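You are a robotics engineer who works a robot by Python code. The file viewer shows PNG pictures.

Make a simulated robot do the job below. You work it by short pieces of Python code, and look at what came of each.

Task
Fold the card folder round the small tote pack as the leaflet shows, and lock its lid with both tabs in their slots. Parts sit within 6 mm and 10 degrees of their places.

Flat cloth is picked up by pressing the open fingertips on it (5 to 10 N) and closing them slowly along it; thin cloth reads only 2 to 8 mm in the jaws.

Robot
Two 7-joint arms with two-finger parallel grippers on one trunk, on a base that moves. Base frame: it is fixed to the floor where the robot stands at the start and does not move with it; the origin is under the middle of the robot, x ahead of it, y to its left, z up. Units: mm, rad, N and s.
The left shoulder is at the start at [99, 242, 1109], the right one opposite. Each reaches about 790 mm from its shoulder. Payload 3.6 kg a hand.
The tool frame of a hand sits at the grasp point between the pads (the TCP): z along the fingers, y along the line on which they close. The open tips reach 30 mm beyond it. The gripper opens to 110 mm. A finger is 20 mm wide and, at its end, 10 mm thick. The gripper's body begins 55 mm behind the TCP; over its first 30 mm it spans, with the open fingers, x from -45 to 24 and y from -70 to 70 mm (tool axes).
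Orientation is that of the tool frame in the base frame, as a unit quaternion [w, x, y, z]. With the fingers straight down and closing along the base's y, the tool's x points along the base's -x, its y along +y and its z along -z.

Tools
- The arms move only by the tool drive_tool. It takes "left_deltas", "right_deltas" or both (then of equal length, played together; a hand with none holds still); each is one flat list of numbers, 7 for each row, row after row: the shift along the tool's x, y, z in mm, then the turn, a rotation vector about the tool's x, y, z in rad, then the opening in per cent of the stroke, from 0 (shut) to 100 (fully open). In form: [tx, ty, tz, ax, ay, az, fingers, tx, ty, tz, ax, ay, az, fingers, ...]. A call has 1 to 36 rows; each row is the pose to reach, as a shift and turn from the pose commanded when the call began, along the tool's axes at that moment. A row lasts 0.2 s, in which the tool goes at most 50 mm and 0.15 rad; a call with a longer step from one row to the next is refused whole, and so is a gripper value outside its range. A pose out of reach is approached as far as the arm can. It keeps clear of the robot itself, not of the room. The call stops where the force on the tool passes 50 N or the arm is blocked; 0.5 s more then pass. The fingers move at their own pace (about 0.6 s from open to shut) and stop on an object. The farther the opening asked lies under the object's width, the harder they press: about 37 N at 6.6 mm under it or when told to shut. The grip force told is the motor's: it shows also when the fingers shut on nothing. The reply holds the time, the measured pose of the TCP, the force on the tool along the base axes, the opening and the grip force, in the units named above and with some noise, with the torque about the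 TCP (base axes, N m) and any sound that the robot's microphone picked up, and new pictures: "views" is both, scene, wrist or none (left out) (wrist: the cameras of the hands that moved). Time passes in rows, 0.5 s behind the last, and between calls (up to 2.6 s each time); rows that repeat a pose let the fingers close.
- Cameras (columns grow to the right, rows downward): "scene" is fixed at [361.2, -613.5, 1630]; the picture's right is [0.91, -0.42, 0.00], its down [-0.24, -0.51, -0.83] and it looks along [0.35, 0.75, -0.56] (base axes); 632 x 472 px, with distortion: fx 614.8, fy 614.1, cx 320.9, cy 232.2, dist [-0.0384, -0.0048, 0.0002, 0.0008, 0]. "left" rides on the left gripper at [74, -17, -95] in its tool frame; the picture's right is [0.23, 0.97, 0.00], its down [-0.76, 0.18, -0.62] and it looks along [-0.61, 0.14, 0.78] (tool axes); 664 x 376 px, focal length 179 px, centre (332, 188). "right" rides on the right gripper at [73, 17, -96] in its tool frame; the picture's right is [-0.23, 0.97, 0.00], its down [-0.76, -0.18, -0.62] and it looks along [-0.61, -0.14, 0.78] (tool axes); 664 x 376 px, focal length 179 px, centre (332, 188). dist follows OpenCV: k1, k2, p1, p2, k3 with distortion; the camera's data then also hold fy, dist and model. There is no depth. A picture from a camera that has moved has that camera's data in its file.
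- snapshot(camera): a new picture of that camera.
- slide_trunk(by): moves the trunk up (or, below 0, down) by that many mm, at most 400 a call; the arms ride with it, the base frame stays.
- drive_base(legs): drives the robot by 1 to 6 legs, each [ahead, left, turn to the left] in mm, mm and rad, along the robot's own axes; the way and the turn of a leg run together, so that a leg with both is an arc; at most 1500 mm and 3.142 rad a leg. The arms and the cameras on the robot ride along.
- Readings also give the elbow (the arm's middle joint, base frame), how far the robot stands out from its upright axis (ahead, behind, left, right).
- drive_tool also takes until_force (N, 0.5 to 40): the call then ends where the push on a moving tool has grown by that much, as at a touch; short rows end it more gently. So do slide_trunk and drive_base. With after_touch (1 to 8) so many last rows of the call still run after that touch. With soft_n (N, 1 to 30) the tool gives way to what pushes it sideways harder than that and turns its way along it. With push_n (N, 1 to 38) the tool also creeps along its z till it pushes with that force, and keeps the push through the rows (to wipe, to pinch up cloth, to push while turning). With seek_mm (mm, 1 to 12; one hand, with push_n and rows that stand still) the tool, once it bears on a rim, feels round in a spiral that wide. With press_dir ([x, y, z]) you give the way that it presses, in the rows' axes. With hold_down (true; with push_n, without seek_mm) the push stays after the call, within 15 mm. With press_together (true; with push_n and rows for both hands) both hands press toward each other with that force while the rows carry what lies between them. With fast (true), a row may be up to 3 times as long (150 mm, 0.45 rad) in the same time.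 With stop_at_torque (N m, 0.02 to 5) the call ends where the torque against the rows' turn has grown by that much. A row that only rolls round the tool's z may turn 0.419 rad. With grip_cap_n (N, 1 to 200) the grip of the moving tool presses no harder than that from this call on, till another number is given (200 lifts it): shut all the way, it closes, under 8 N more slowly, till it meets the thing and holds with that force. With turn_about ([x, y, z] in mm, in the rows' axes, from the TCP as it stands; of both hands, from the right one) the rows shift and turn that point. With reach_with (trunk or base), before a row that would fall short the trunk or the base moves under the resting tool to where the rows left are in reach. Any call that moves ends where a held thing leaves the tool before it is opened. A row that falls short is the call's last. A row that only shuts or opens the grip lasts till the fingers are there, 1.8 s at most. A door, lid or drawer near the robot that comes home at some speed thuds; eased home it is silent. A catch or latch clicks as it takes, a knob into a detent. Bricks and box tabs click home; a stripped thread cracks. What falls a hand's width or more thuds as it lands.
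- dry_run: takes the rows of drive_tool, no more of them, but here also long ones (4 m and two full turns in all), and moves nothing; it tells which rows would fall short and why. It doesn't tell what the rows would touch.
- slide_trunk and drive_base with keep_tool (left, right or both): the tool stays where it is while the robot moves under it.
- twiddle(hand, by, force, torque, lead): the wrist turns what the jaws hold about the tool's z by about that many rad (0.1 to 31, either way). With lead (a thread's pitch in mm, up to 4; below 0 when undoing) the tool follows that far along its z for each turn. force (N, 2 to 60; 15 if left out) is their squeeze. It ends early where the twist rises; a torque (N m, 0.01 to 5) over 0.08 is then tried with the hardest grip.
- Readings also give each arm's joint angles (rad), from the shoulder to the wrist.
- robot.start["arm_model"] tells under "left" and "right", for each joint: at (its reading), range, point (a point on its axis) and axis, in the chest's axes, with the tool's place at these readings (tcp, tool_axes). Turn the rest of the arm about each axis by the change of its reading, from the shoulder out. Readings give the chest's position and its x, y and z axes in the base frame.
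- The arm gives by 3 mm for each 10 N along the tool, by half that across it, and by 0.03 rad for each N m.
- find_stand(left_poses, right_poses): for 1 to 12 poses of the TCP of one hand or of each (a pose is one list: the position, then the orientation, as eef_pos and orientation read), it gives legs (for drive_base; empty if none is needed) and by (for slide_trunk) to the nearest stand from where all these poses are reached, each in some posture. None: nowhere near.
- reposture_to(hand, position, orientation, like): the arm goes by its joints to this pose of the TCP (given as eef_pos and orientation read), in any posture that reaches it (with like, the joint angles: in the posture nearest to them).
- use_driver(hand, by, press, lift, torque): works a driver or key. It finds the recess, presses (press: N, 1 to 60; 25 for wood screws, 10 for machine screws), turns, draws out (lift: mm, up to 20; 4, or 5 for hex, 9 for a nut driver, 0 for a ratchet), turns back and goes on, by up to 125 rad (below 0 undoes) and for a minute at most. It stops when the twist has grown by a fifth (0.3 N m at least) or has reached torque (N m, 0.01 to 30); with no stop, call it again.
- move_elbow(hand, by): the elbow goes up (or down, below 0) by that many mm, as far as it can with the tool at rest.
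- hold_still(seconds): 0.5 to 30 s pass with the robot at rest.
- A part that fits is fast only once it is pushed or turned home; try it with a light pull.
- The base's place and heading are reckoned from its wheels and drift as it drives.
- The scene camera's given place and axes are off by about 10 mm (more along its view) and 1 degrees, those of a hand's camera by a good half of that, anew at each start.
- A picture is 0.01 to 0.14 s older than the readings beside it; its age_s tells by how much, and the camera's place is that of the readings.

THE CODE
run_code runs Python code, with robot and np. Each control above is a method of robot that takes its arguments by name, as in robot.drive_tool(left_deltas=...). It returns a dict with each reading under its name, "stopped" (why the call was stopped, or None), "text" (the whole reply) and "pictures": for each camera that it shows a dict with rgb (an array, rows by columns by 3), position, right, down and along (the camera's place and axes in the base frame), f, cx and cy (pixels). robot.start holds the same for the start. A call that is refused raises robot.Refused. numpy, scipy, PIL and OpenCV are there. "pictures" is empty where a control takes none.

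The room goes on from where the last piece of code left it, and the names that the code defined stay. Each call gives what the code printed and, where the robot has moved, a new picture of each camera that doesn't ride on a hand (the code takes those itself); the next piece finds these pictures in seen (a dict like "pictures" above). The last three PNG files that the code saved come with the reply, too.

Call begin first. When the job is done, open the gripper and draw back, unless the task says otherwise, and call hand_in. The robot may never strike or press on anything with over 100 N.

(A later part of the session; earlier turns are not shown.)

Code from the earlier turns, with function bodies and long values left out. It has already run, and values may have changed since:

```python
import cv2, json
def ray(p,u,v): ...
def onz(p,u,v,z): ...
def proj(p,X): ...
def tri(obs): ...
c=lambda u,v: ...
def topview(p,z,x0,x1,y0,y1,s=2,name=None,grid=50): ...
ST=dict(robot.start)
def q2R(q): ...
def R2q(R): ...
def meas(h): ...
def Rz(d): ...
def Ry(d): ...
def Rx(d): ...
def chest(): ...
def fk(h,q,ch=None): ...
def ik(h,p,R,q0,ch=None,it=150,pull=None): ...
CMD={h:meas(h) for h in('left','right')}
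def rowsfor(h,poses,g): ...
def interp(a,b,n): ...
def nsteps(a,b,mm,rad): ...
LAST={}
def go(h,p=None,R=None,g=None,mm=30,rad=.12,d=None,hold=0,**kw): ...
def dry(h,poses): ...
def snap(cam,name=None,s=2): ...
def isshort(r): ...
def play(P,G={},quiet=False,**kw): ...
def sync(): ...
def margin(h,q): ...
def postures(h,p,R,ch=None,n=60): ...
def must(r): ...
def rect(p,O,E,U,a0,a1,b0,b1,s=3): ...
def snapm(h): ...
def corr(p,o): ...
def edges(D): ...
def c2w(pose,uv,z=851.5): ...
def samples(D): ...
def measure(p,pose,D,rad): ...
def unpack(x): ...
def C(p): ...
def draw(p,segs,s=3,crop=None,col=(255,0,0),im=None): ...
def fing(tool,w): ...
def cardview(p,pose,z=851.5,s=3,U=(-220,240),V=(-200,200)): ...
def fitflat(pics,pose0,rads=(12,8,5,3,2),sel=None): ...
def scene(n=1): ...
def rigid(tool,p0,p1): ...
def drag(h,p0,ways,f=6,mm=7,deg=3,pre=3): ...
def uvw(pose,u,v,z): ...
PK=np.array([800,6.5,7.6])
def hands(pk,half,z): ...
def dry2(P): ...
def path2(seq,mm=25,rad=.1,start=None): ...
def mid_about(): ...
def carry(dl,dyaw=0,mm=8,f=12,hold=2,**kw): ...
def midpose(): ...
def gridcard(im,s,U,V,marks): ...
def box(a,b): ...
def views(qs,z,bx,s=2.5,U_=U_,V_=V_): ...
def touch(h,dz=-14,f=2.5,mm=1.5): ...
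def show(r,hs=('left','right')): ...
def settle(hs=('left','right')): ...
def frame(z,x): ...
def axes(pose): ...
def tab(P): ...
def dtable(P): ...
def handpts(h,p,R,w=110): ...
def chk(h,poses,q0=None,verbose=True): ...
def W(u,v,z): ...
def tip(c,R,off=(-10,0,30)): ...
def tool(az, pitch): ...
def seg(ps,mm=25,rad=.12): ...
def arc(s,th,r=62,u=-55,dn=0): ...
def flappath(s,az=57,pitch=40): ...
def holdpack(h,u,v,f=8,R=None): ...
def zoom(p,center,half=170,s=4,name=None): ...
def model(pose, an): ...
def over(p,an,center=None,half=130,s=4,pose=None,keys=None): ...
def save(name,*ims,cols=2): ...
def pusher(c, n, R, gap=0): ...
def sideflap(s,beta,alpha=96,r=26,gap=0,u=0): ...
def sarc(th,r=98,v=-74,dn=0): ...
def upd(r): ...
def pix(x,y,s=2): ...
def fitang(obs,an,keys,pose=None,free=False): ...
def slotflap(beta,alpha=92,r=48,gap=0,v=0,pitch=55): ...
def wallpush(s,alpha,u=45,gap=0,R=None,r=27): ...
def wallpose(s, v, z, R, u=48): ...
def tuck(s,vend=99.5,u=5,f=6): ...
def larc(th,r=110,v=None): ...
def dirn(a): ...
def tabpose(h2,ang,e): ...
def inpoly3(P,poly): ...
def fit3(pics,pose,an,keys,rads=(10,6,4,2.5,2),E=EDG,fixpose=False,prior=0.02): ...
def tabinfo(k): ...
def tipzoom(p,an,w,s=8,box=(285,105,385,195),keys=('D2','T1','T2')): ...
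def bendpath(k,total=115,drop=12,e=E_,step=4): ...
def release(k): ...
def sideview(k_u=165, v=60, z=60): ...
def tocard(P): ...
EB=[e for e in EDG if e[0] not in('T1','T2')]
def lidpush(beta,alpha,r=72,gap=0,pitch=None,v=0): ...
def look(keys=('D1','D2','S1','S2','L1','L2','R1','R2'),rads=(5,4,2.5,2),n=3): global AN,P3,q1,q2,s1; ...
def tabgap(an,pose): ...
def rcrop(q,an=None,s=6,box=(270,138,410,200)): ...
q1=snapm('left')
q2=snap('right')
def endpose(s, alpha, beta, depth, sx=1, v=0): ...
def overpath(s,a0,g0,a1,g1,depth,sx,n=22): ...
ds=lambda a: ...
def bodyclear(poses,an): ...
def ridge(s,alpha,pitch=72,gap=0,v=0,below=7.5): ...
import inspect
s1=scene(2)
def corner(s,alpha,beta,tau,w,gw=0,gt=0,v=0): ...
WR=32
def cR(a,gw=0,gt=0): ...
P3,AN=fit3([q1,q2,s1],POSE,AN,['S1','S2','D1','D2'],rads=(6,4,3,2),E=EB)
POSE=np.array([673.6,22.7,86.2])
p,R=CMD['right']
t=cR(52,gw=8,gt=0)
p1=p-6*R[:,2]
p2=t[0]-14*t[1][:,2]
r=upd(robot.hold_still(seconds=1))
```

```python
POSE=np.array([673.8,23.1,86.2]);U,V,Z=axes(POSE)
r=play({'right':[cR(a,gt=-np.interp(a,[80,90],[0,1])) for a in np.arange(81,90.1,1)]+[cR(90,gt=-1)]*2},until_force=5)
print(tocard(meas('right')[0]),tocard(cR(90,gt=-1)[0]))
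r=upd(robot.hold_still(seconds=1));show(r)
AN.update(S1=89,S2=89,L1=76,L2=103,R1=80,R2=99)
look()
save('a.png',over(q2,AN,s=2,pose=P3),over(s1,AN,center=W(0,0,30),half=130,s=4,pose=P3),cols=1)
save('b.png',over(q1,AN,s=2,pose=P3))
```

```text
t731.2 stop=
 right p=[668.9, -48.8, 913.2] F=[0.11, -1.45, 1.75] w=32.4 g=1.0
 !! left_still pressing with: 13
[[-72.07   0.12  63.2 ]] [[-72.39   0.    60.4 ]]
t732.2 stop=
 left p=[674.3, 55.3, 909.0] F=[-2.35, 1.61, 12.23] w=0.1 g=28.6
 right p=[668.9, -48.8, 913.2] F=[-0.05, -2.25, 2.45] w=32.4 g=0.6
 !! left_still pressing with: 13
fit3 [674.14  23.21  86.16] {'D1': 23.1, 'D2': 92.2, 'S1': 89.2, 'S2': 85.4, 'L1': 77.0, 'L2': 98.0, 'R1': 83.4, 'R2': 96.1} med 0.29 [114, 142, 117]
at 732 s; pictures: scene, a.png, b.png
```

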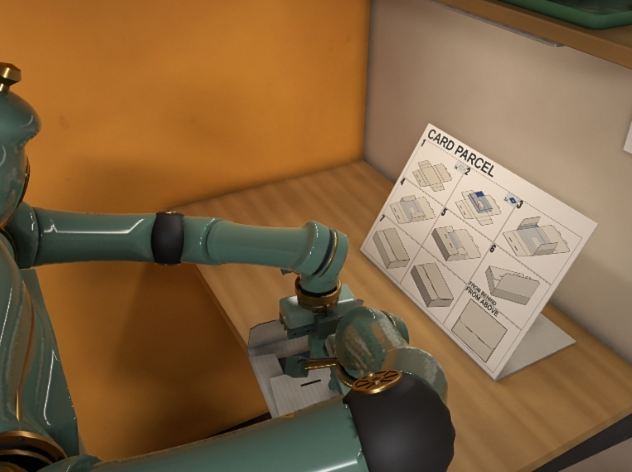

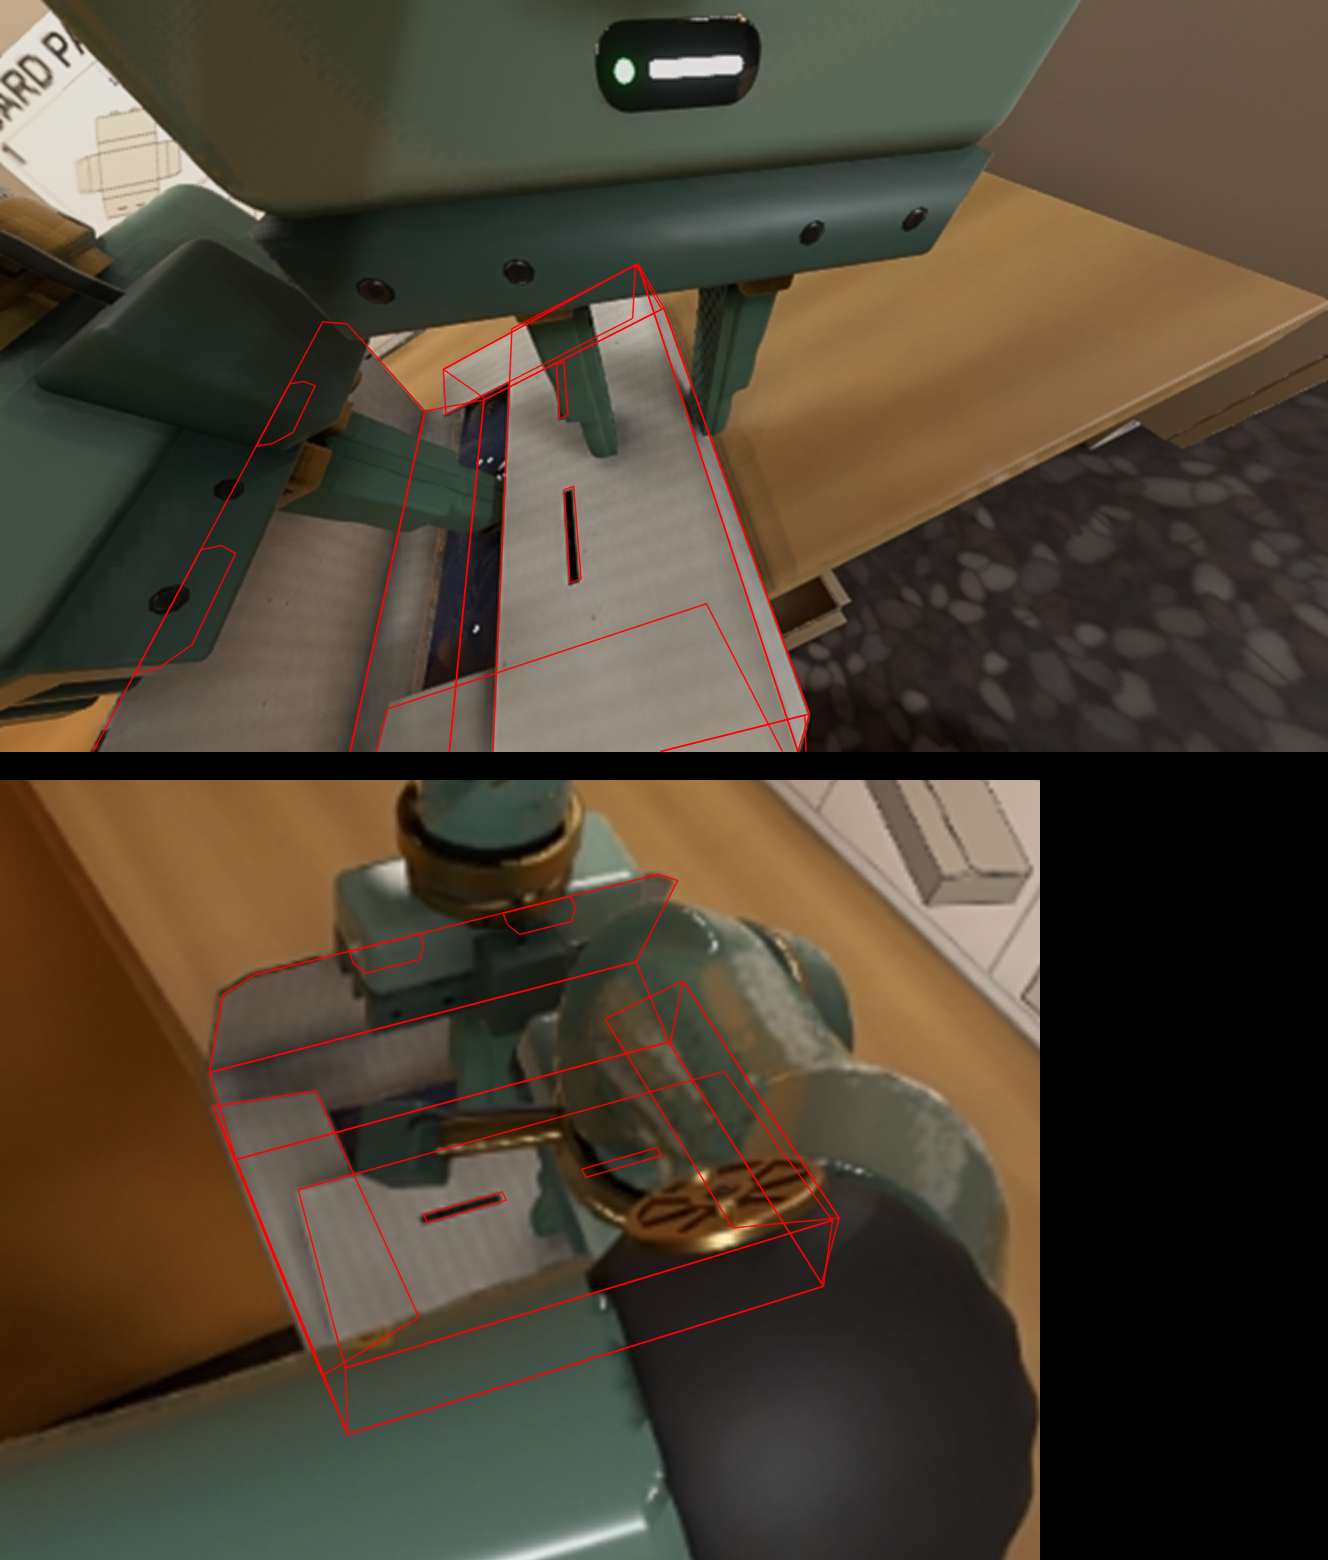

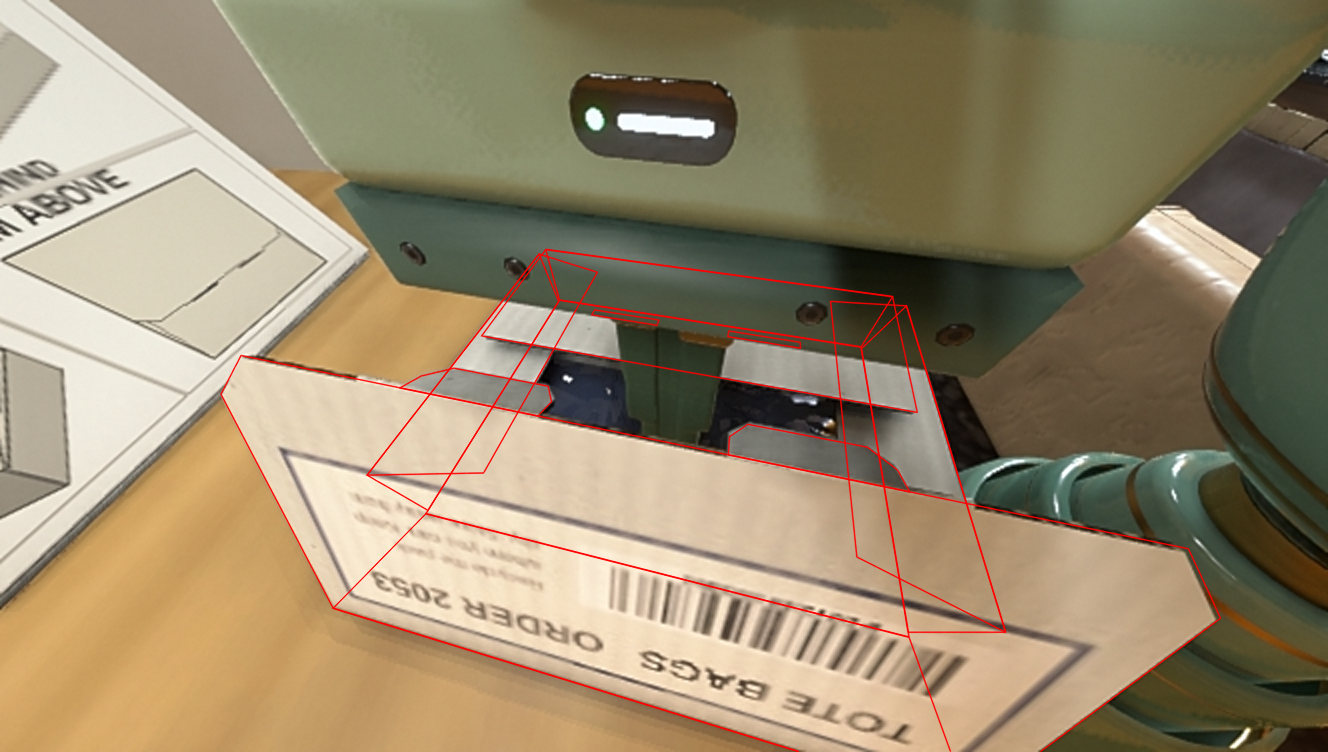

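```python
r=play({'right':[cR(a,gt=-np.interp(a,[56,70,90],[4,2,1])) for a in np.arange(88,55.9,-2)]+[cR(56,gt=-4)]*2},until_force=7)
r=upd(robot.hold_still(seconds=.5));show(r)
AN.update(S1=58,S2=93,L1=72,L2=82,R1=75,R2=78)
look(keys=('S1','S2','D1','D2'));ia=over(q2,AN,s=2,pose=P3)
t=cR(52,gw=8,gt=0);p2=(t[0]-25*t[1][:,2],t[1])
r=play({'right':seg([CMD['right'],cR(52,gw=4,gt=-2),t,p2],mm=3)+[p2]},until_force=7)
AN.update(S1=62,S2=80)
look(keys=('S1','S2','D1','D2'),rads=(10,6,4,2.5,2))
save('a.png',ia,over(q2,AN,s=2,pose=P3),cols=1);save('b.png',over(s1,AN,center=W(0,0,30),half=130,s=4,pose=P3))
```

```text
t736.8 stop=
 right p=[665.1, -78.5, 905.3] F=[0.17, -0.96, 0.58] w=32.3 g=0.0
 !! left_still pressing with: 13
t737.3 stop=
 left p=[674.3, 55.2, 909.0] F=[-2.26, 1.59, 11.8] w=0.1 g=28.6
 right p=[665.3, -78.2, 905.3] F=[-0.41, -0.93, 0.57] w=32.3 g=0.1
 !! left_still pressing with: 13
fit3 [674.17  22.93  86.13] {'S1': 66.6, 'S2': 84.6, 'D1': 22.2, 'D2': 92.9} med 0.45 [93, 99, 204]
t740.6 stop=
 right p=[664.2, -109.7, 916.0] F=[-0.4, -0.2, 0.7] w=32.3 g=0.1
 !! left_still pressing with: 13
fit3 [673.75  23.24  86.3 ] {'S1': 65.1, 'S2': 82.4, 'D1': 22.4, 'D2': 93.0} med 0.44 [98, 110, 203]
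at 741 s; pictures: scene, a.png, b.png
```

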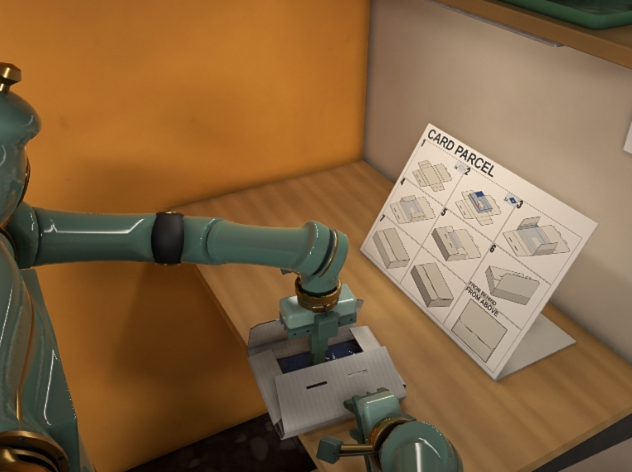

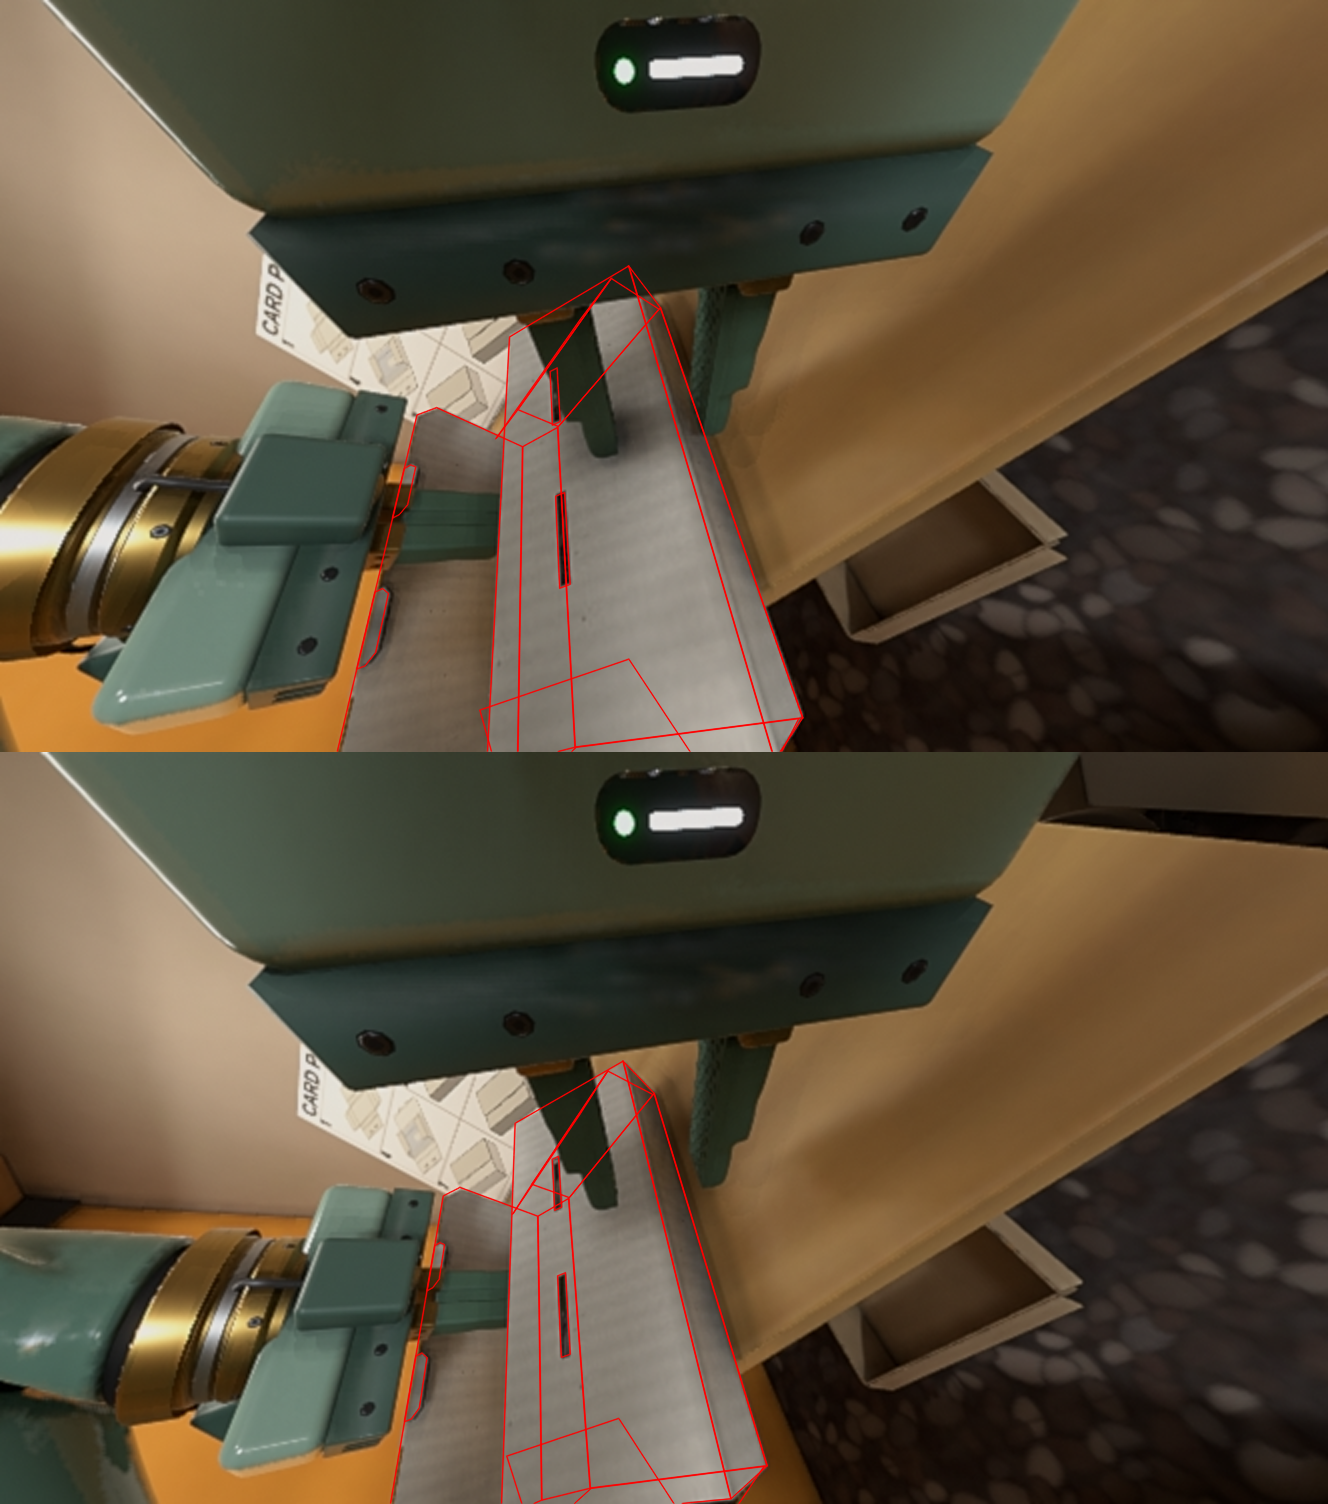

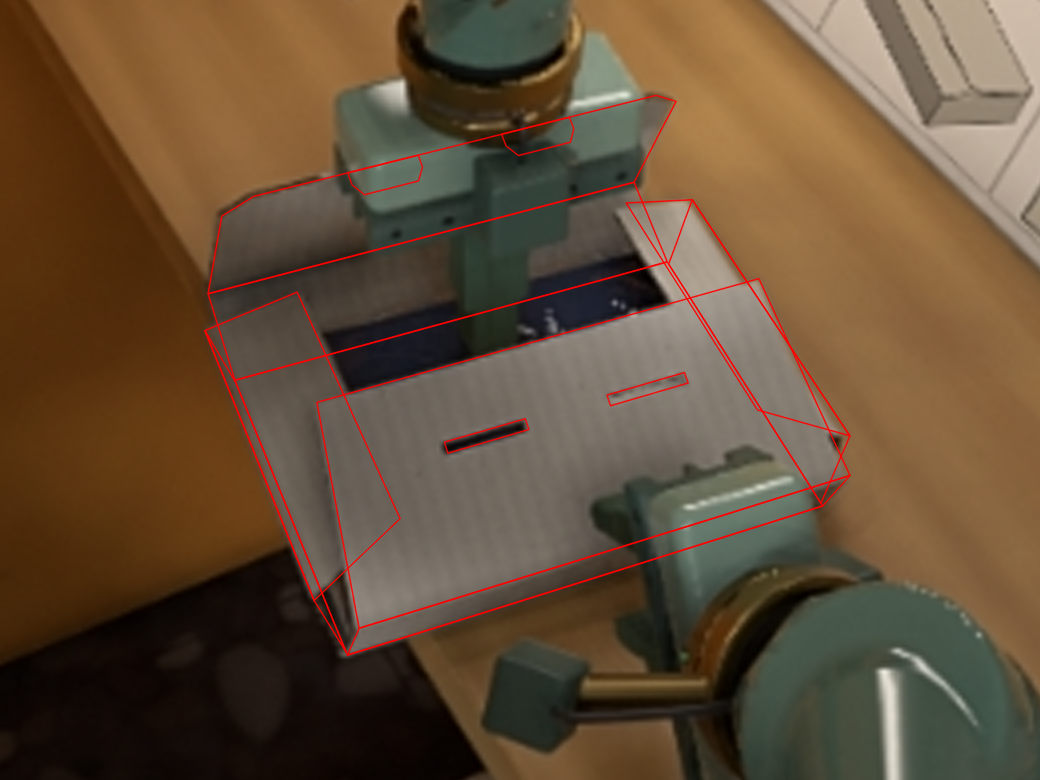

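```python
POSE=np.array([674.0,23.1,86.2]);U,V,Z=axes(POSE)
t=cR(60,gw=4)
r=play({'right':seg([CMD['right'],(t[0]-12*t[1][:,2],t[1]),t],mm=4)+[cR(62,gw=2)]+[cR(a,gt=-np.interp(a,[64,90],[0,1.5])) for a in np.arange(64,90.1,2)]+[cR(90,gt=-1.5)]*3},until_force=7)
print(tocard(meas('right')[0]),tocard(cR(90,gt=-1.5)[0]))
if not r['stopped']:
    R=CMD['right'][1]
    r=play({'right':[CMD['right']]*8},push_n=8,hold_down=True,press_dir=[float(x) for x in R.T@(-Z)])
print(tocard(meas('right')[0]))
r=upd(robot.hold_still(seconds=1));show(r)
AN.update(S1=90,S2=89,L1=76,L2=103,R1=82,R2=98)
look()
save('a.png',over(q2,AN,s=2,pose=P3),over(s1,AN,center=W(0,0,30),half=130,s=4,pose=P3),cols=1)
```

```text
t746.2 stop=
 right p=[669.9, -47.0, 912.6] F=[-0.05, -2.56, -0.73] w=32.6 g=1.3
 !! left_still pressing with: 13
[[-70.22  -0.55  62.6 ]] [[-72.39   0.    59.9 ]]
t748.0 stop=
 right p=[669.3, -48.2, 909.4] F=[-0.69, -2.38, 6.86] w=32.6 g=1.2
 !! left_still pressing with: 13
 !! right_still pressing with: 8
[[-71.45  -0.04  59.4 ]]
t749.0 stop=
 left p=[674.3, 55.2, 909.0] F=[2.43, 2.4, 13.53] w=0.1 g=28.0
 right p=[669.3, -48.2, 909.4] F=[-1.04, -2.46, 8.38] w=32.6 g=1.6
 !! left_still pressing with: 13
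 !! right_still pressing with: 8
fit3 [674.28  24.78  86.24] {'D1': 23.0, 'D2': 91.8, 'S1': 90.2, 'S2': 89.2, 'L1': 77.6, 'L2': 100.3, 'R1': 84.9, 'R2': 97.9} med 0.33 [117, 145, 104]
at 749 s; pictures: scene, a.png
```

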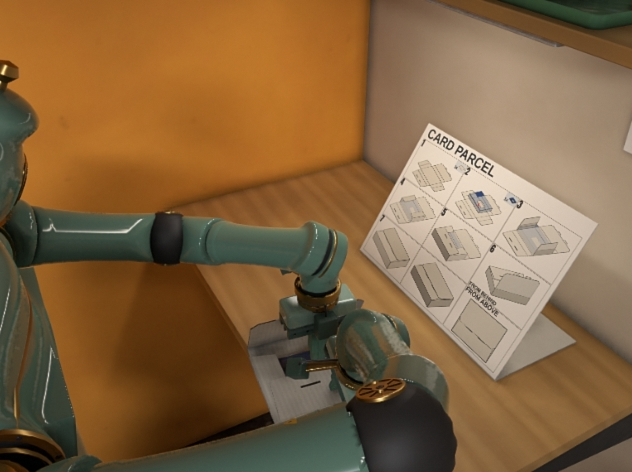

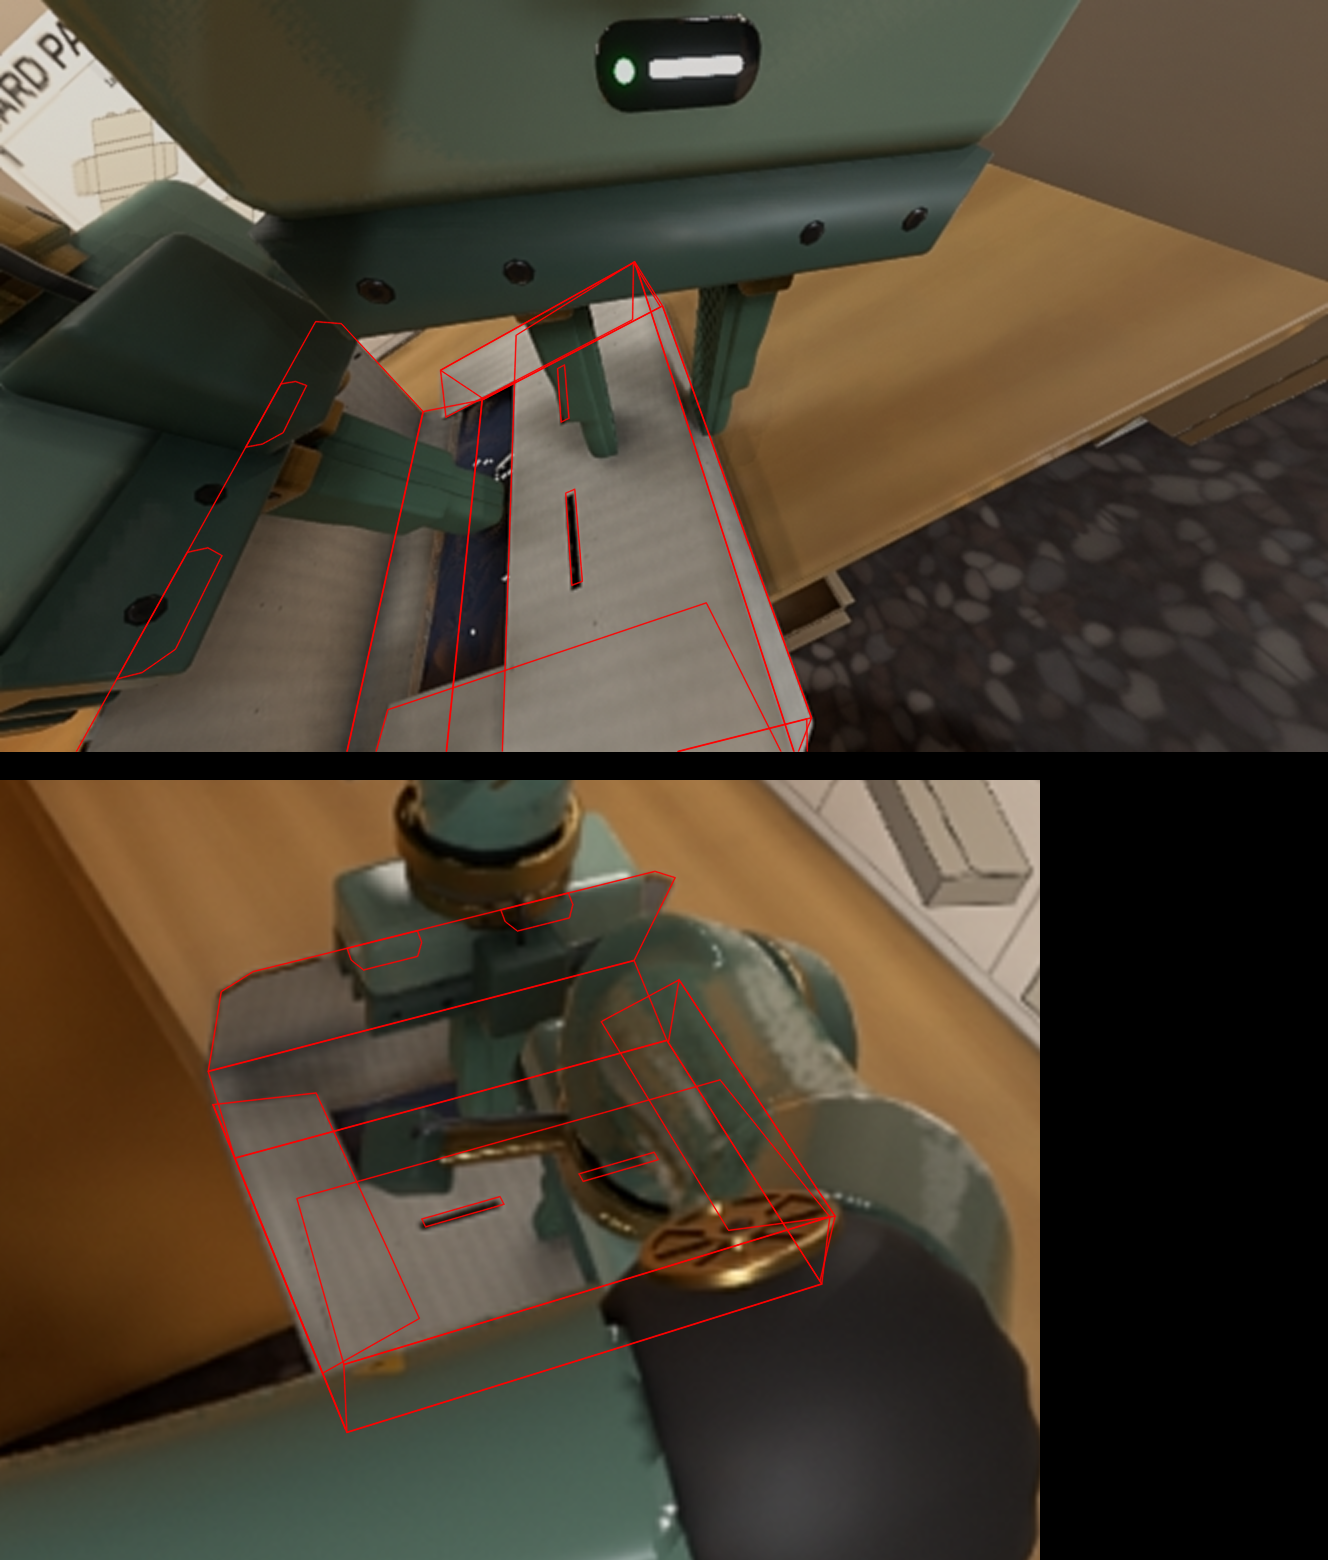

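```python
POSE=np.array([674.2,24.6,86.2]);U,V,Z=axes(POSE)
CMD['left']=meas('left');RL=CMD['left'][1]
r=go('left',W(34,0,68),mm=1.5,hold=1)
r=play({'left':seg([CMD['left'],(W(40,0,150),RL)],mm=12)},quiet=True)
stL=ridge(1,23,gap=8,below=4.5)
pl=seg([CMD['left'],(W(100,0,165),tool(180,82)),(W(170,0,135),tool(180,72)),(stL[0]+30*Z+8*U,stL[1])],mm=18)
LP=[ridge(1,a,below=np.interp(a,[23,40],[5,7.5])) for a in np.arange(23,80.1,3)]
chk('left',pl+[stL]+LP);dry('left',pl)
r=upd(robot.hold_still(seconds=.5));show(r)
look()
save('a.png',over(q2,AN,s=2,pose=P3),over(q1,AN,s=2,pose=P3),cols=1)
```

```text
t751.4 stop=
 left p=[676.4, 57.7, 912.3] F=[-0.5, -0.6, -0.8] w=0.1 g=28.8
 !! right_still pressing with: 8
left err 0.3 margin 0.43 clear arm/hand/wall [ 90.  77. 215.] q [ 1.07  0.4  -0.75  1.54  1.95 -2.24 -0.09] elbow [457. 333. 994.]
every row is in reach
t753.8 stop=
 left p=[678.2, 63.9, 996.9] F=[0.26, 0.36, 0.26] w=0.1 g=28.6
 right p=[669.2, -48.8, 910.6] F=[-0.44, -2.18, 9.04] w=32.8 g=1.0
 !! right_still pressing with: 8
fit3 [674.21  24.54  86.15] {'D1': 22.0, 'D2': 93.1, 'S1': 90.4, 'S2': 89.3, 'L1': 80.9, 'L2': 99.1, 'R1': 84.6, 'R2': 98.8} med 0.29 [160, 177, 162]
at 754 s; pictures: scene, a.png
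```

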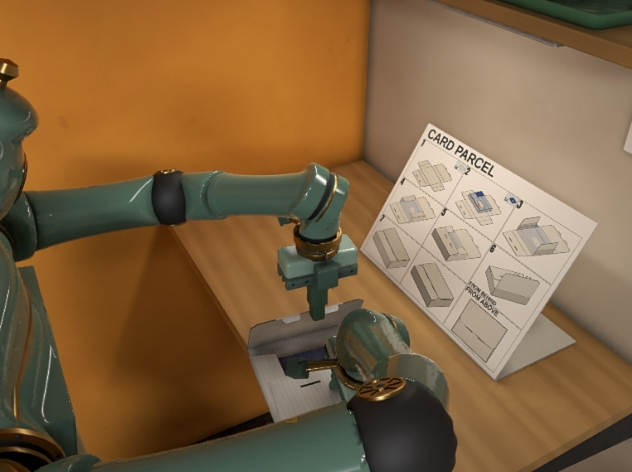

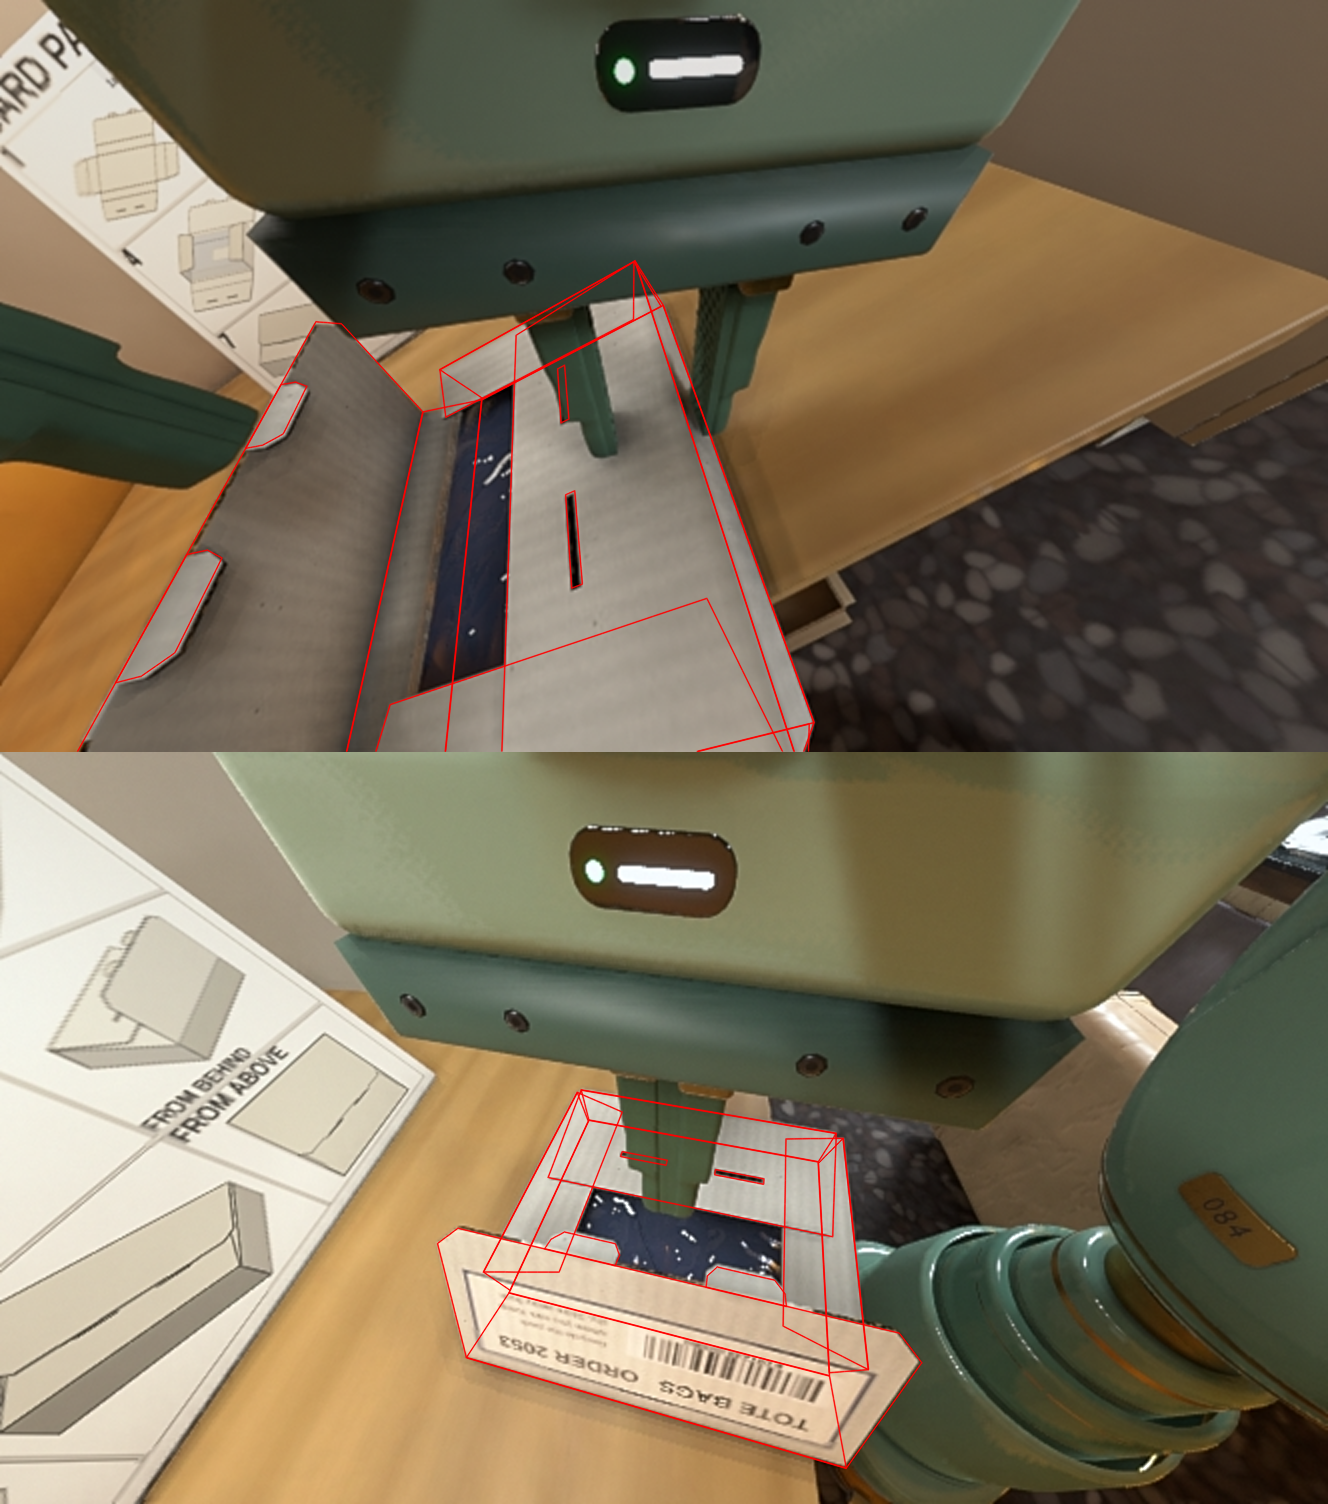

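```python
def onplane(p,px,z,s=2):
    q=C(p);H,Wd=p['rgb'].shape[:2];out=[]
    for x,y in px:
        x=Wd-x/s-.5;y=H-y/s-.5
        from scipy.optimize import least_squares
        f=lambda a: proj(q,W(a[0],a[1],z))[0]-[x,y]
        out.append(least_squares(f,[0,0]).x)
    return np.array(out)
print(onplane(q2,[(459,420),(440,550),(420,690)],29.7))
play({'left':pl+[pl[-1]]},{'left':[0]*4+[100]},quiet=True);settle(['left'])
stL=ridge(1,22.5,gap=8,below=4.5)
r=play({'left':seg([CMD['left'],stL],mm=4)+[stL]},until_force=4)
print(tocard(meas('left')[0]),tocard(stL[0]))
look()
save('a.png',over(q2,AN,s=2,pose=P3),over(q1,AN,s=2,pose=P3),cols=1)
```

```text
[[ 57.58 -59.87]
 [ 57.64  11.91]
 [ 57.45  61.57]]
t759.4 stop=
 left p=[681.8, 161.6, 885.0] F=[-0.1, 0.2, -0.1] w=110.1 g=0.1
 !! right_still pressing with: 8
[[137.2   1.5  35. ]] [[137.36  -0.    34.82]]
fit3 [674.34  24.12  86.08] {'D1': 22.2, 'D2': 92.4, 'S1': 94.1, 'S2': 87.0, 'L1': 76.5, 'L2': 99.7, 'R1': 84.2, 'R2': 97.3} med 0.2 [1, 169, 146]
at 759 s; pictures: scene, a.png
```

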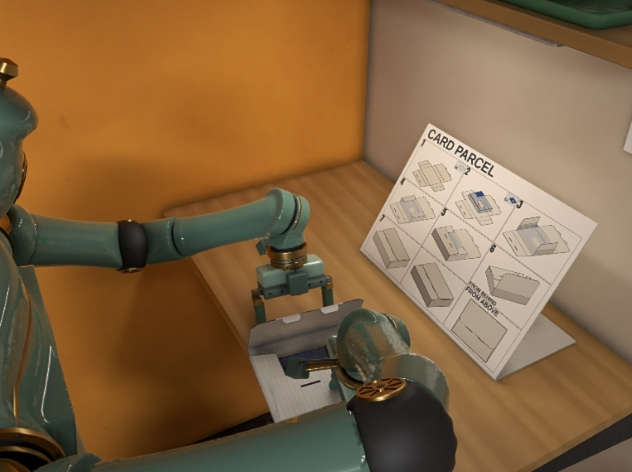

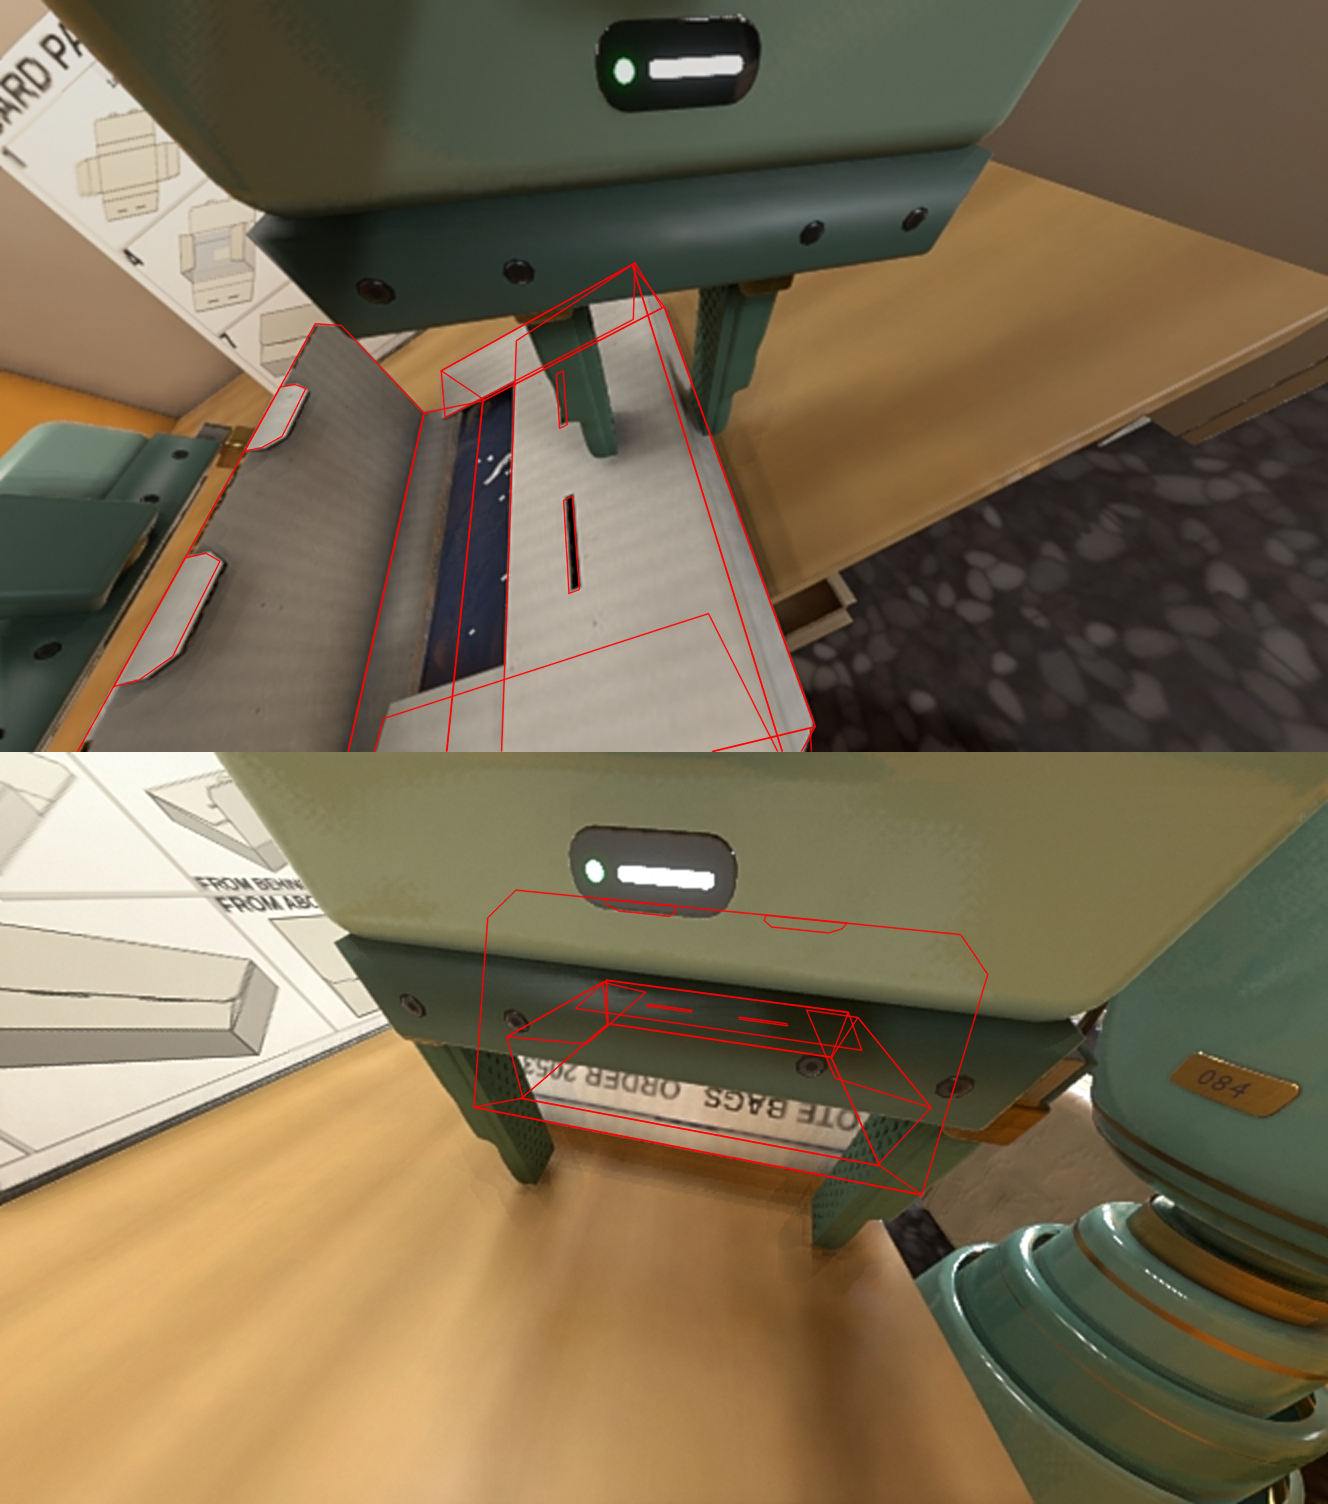

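```python
def rawcrop(q,box,s=8,gain=1.):
    im=q['rgb'][::-1,::-1].astype(float);im=np.clip(255*(im/255)**(1/gain),0,255).astype(np.uint8)
    return cv2.resize(im[box[1]:box[3],box[0]:box[2]],None,fx=s,fy=s,interpolation=cv2.INTER_CUBIC)
save('a.png',rawcrop(q2,(170,180,290,370),s=7,gain=1.6),views([q2],29.7,[],s=5)[0] if False else rawcrop(q2,(170,180,290,370),s=7,gain=1.))
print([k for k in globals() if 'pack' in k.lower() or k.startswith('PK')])
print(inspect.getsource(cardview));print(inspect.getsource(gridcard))
import glob;print(glob.glob('*.png'))
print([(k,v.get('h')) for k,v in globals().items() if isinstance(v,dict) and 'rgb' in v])
```

```text
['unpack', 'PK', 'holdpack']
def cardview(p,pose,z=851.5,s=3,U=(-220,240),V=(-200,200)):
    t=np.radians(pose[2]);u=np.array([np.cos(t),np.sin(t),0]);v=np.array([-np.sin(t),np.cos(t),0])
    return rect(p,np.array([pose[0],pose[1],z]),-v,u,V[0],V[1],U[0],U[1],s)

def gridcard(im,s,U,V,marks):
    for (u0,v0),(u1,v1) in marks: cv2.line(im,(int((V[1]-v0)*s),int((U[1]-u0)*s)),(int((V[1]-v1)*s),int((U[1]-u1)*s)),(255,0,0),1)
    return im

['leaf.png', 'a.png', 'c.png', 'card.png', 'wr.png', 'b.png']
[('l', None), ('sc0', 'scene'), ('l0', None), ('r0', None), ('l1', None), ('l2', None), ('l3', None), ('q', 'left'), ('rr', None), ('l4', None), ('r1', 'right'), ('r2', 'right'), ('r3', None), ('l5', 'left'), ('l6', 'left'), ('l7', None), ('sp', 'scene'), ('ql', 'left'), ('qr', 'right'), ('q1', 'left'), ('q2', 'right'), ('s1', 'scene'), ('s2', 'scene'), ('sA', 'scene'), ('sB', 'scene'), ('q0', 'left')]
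at 759 s; pictures: a.png
```

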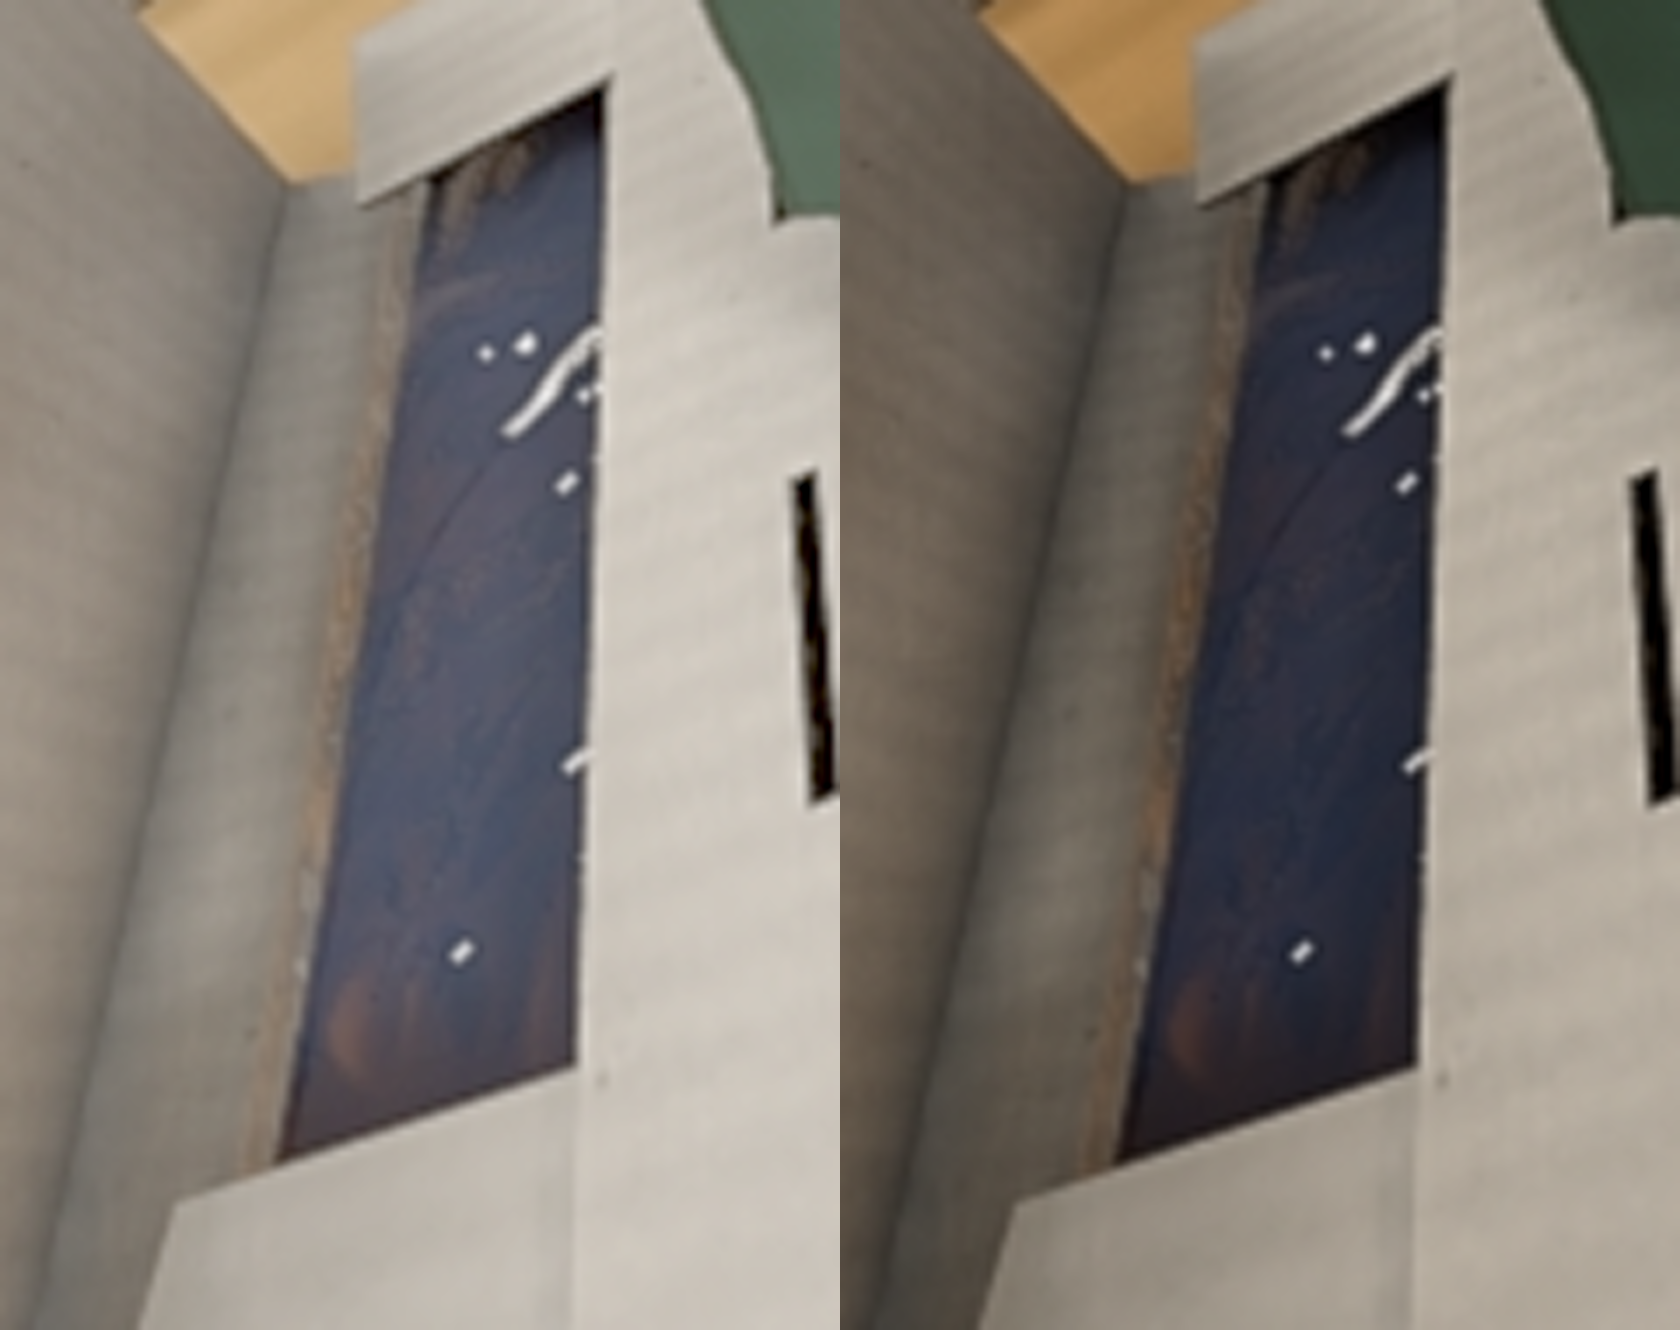

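```python
cv=lambda x,y:(2*(170+x/7),2*(180+y/7))
for z in (29.7,25,20):
    print(z,onplane(q2,[cv(378,230),cv(328,620),cv(243,1150)],z).round(1).tolist(),onplane(q2,[cv(420,230),cv(365,620),cv(278,1150)],z).round(1).tolist())
print(PK)
ims=[]
for k in ('l1','l2','l3','l4','r1','r2','r3','l5','l6'):
    ims.append(globals()[k]['rgb'][::-1,::-1].copy());cv2.putText(ims[-1],k,(10,30),0,1,(255,0,0),2)
save('a.png',*ims,cols=3)
```

```text
29.7 [[66.6, -61.7], [63.6, 3.1], [63.6, 59.0]] [[56.8, -57.0], [56.6, 5.4], [58.3, 60.1]]
25 [[72.9, -66.8], [69.8, 0.4], [69.8, 58.5]] [[62.6, -62.0], [62.5, 2.8], [64.2, 59.5]]
20 [[79.5, -72.3], [76.3, -2.5], [76.3, 57.8]] [[68.9, -67.2], [68.7, -0.0], [70.5, 59.0]]
[800.    6.5   7.6]
at 759 s; pictures: a.png
```

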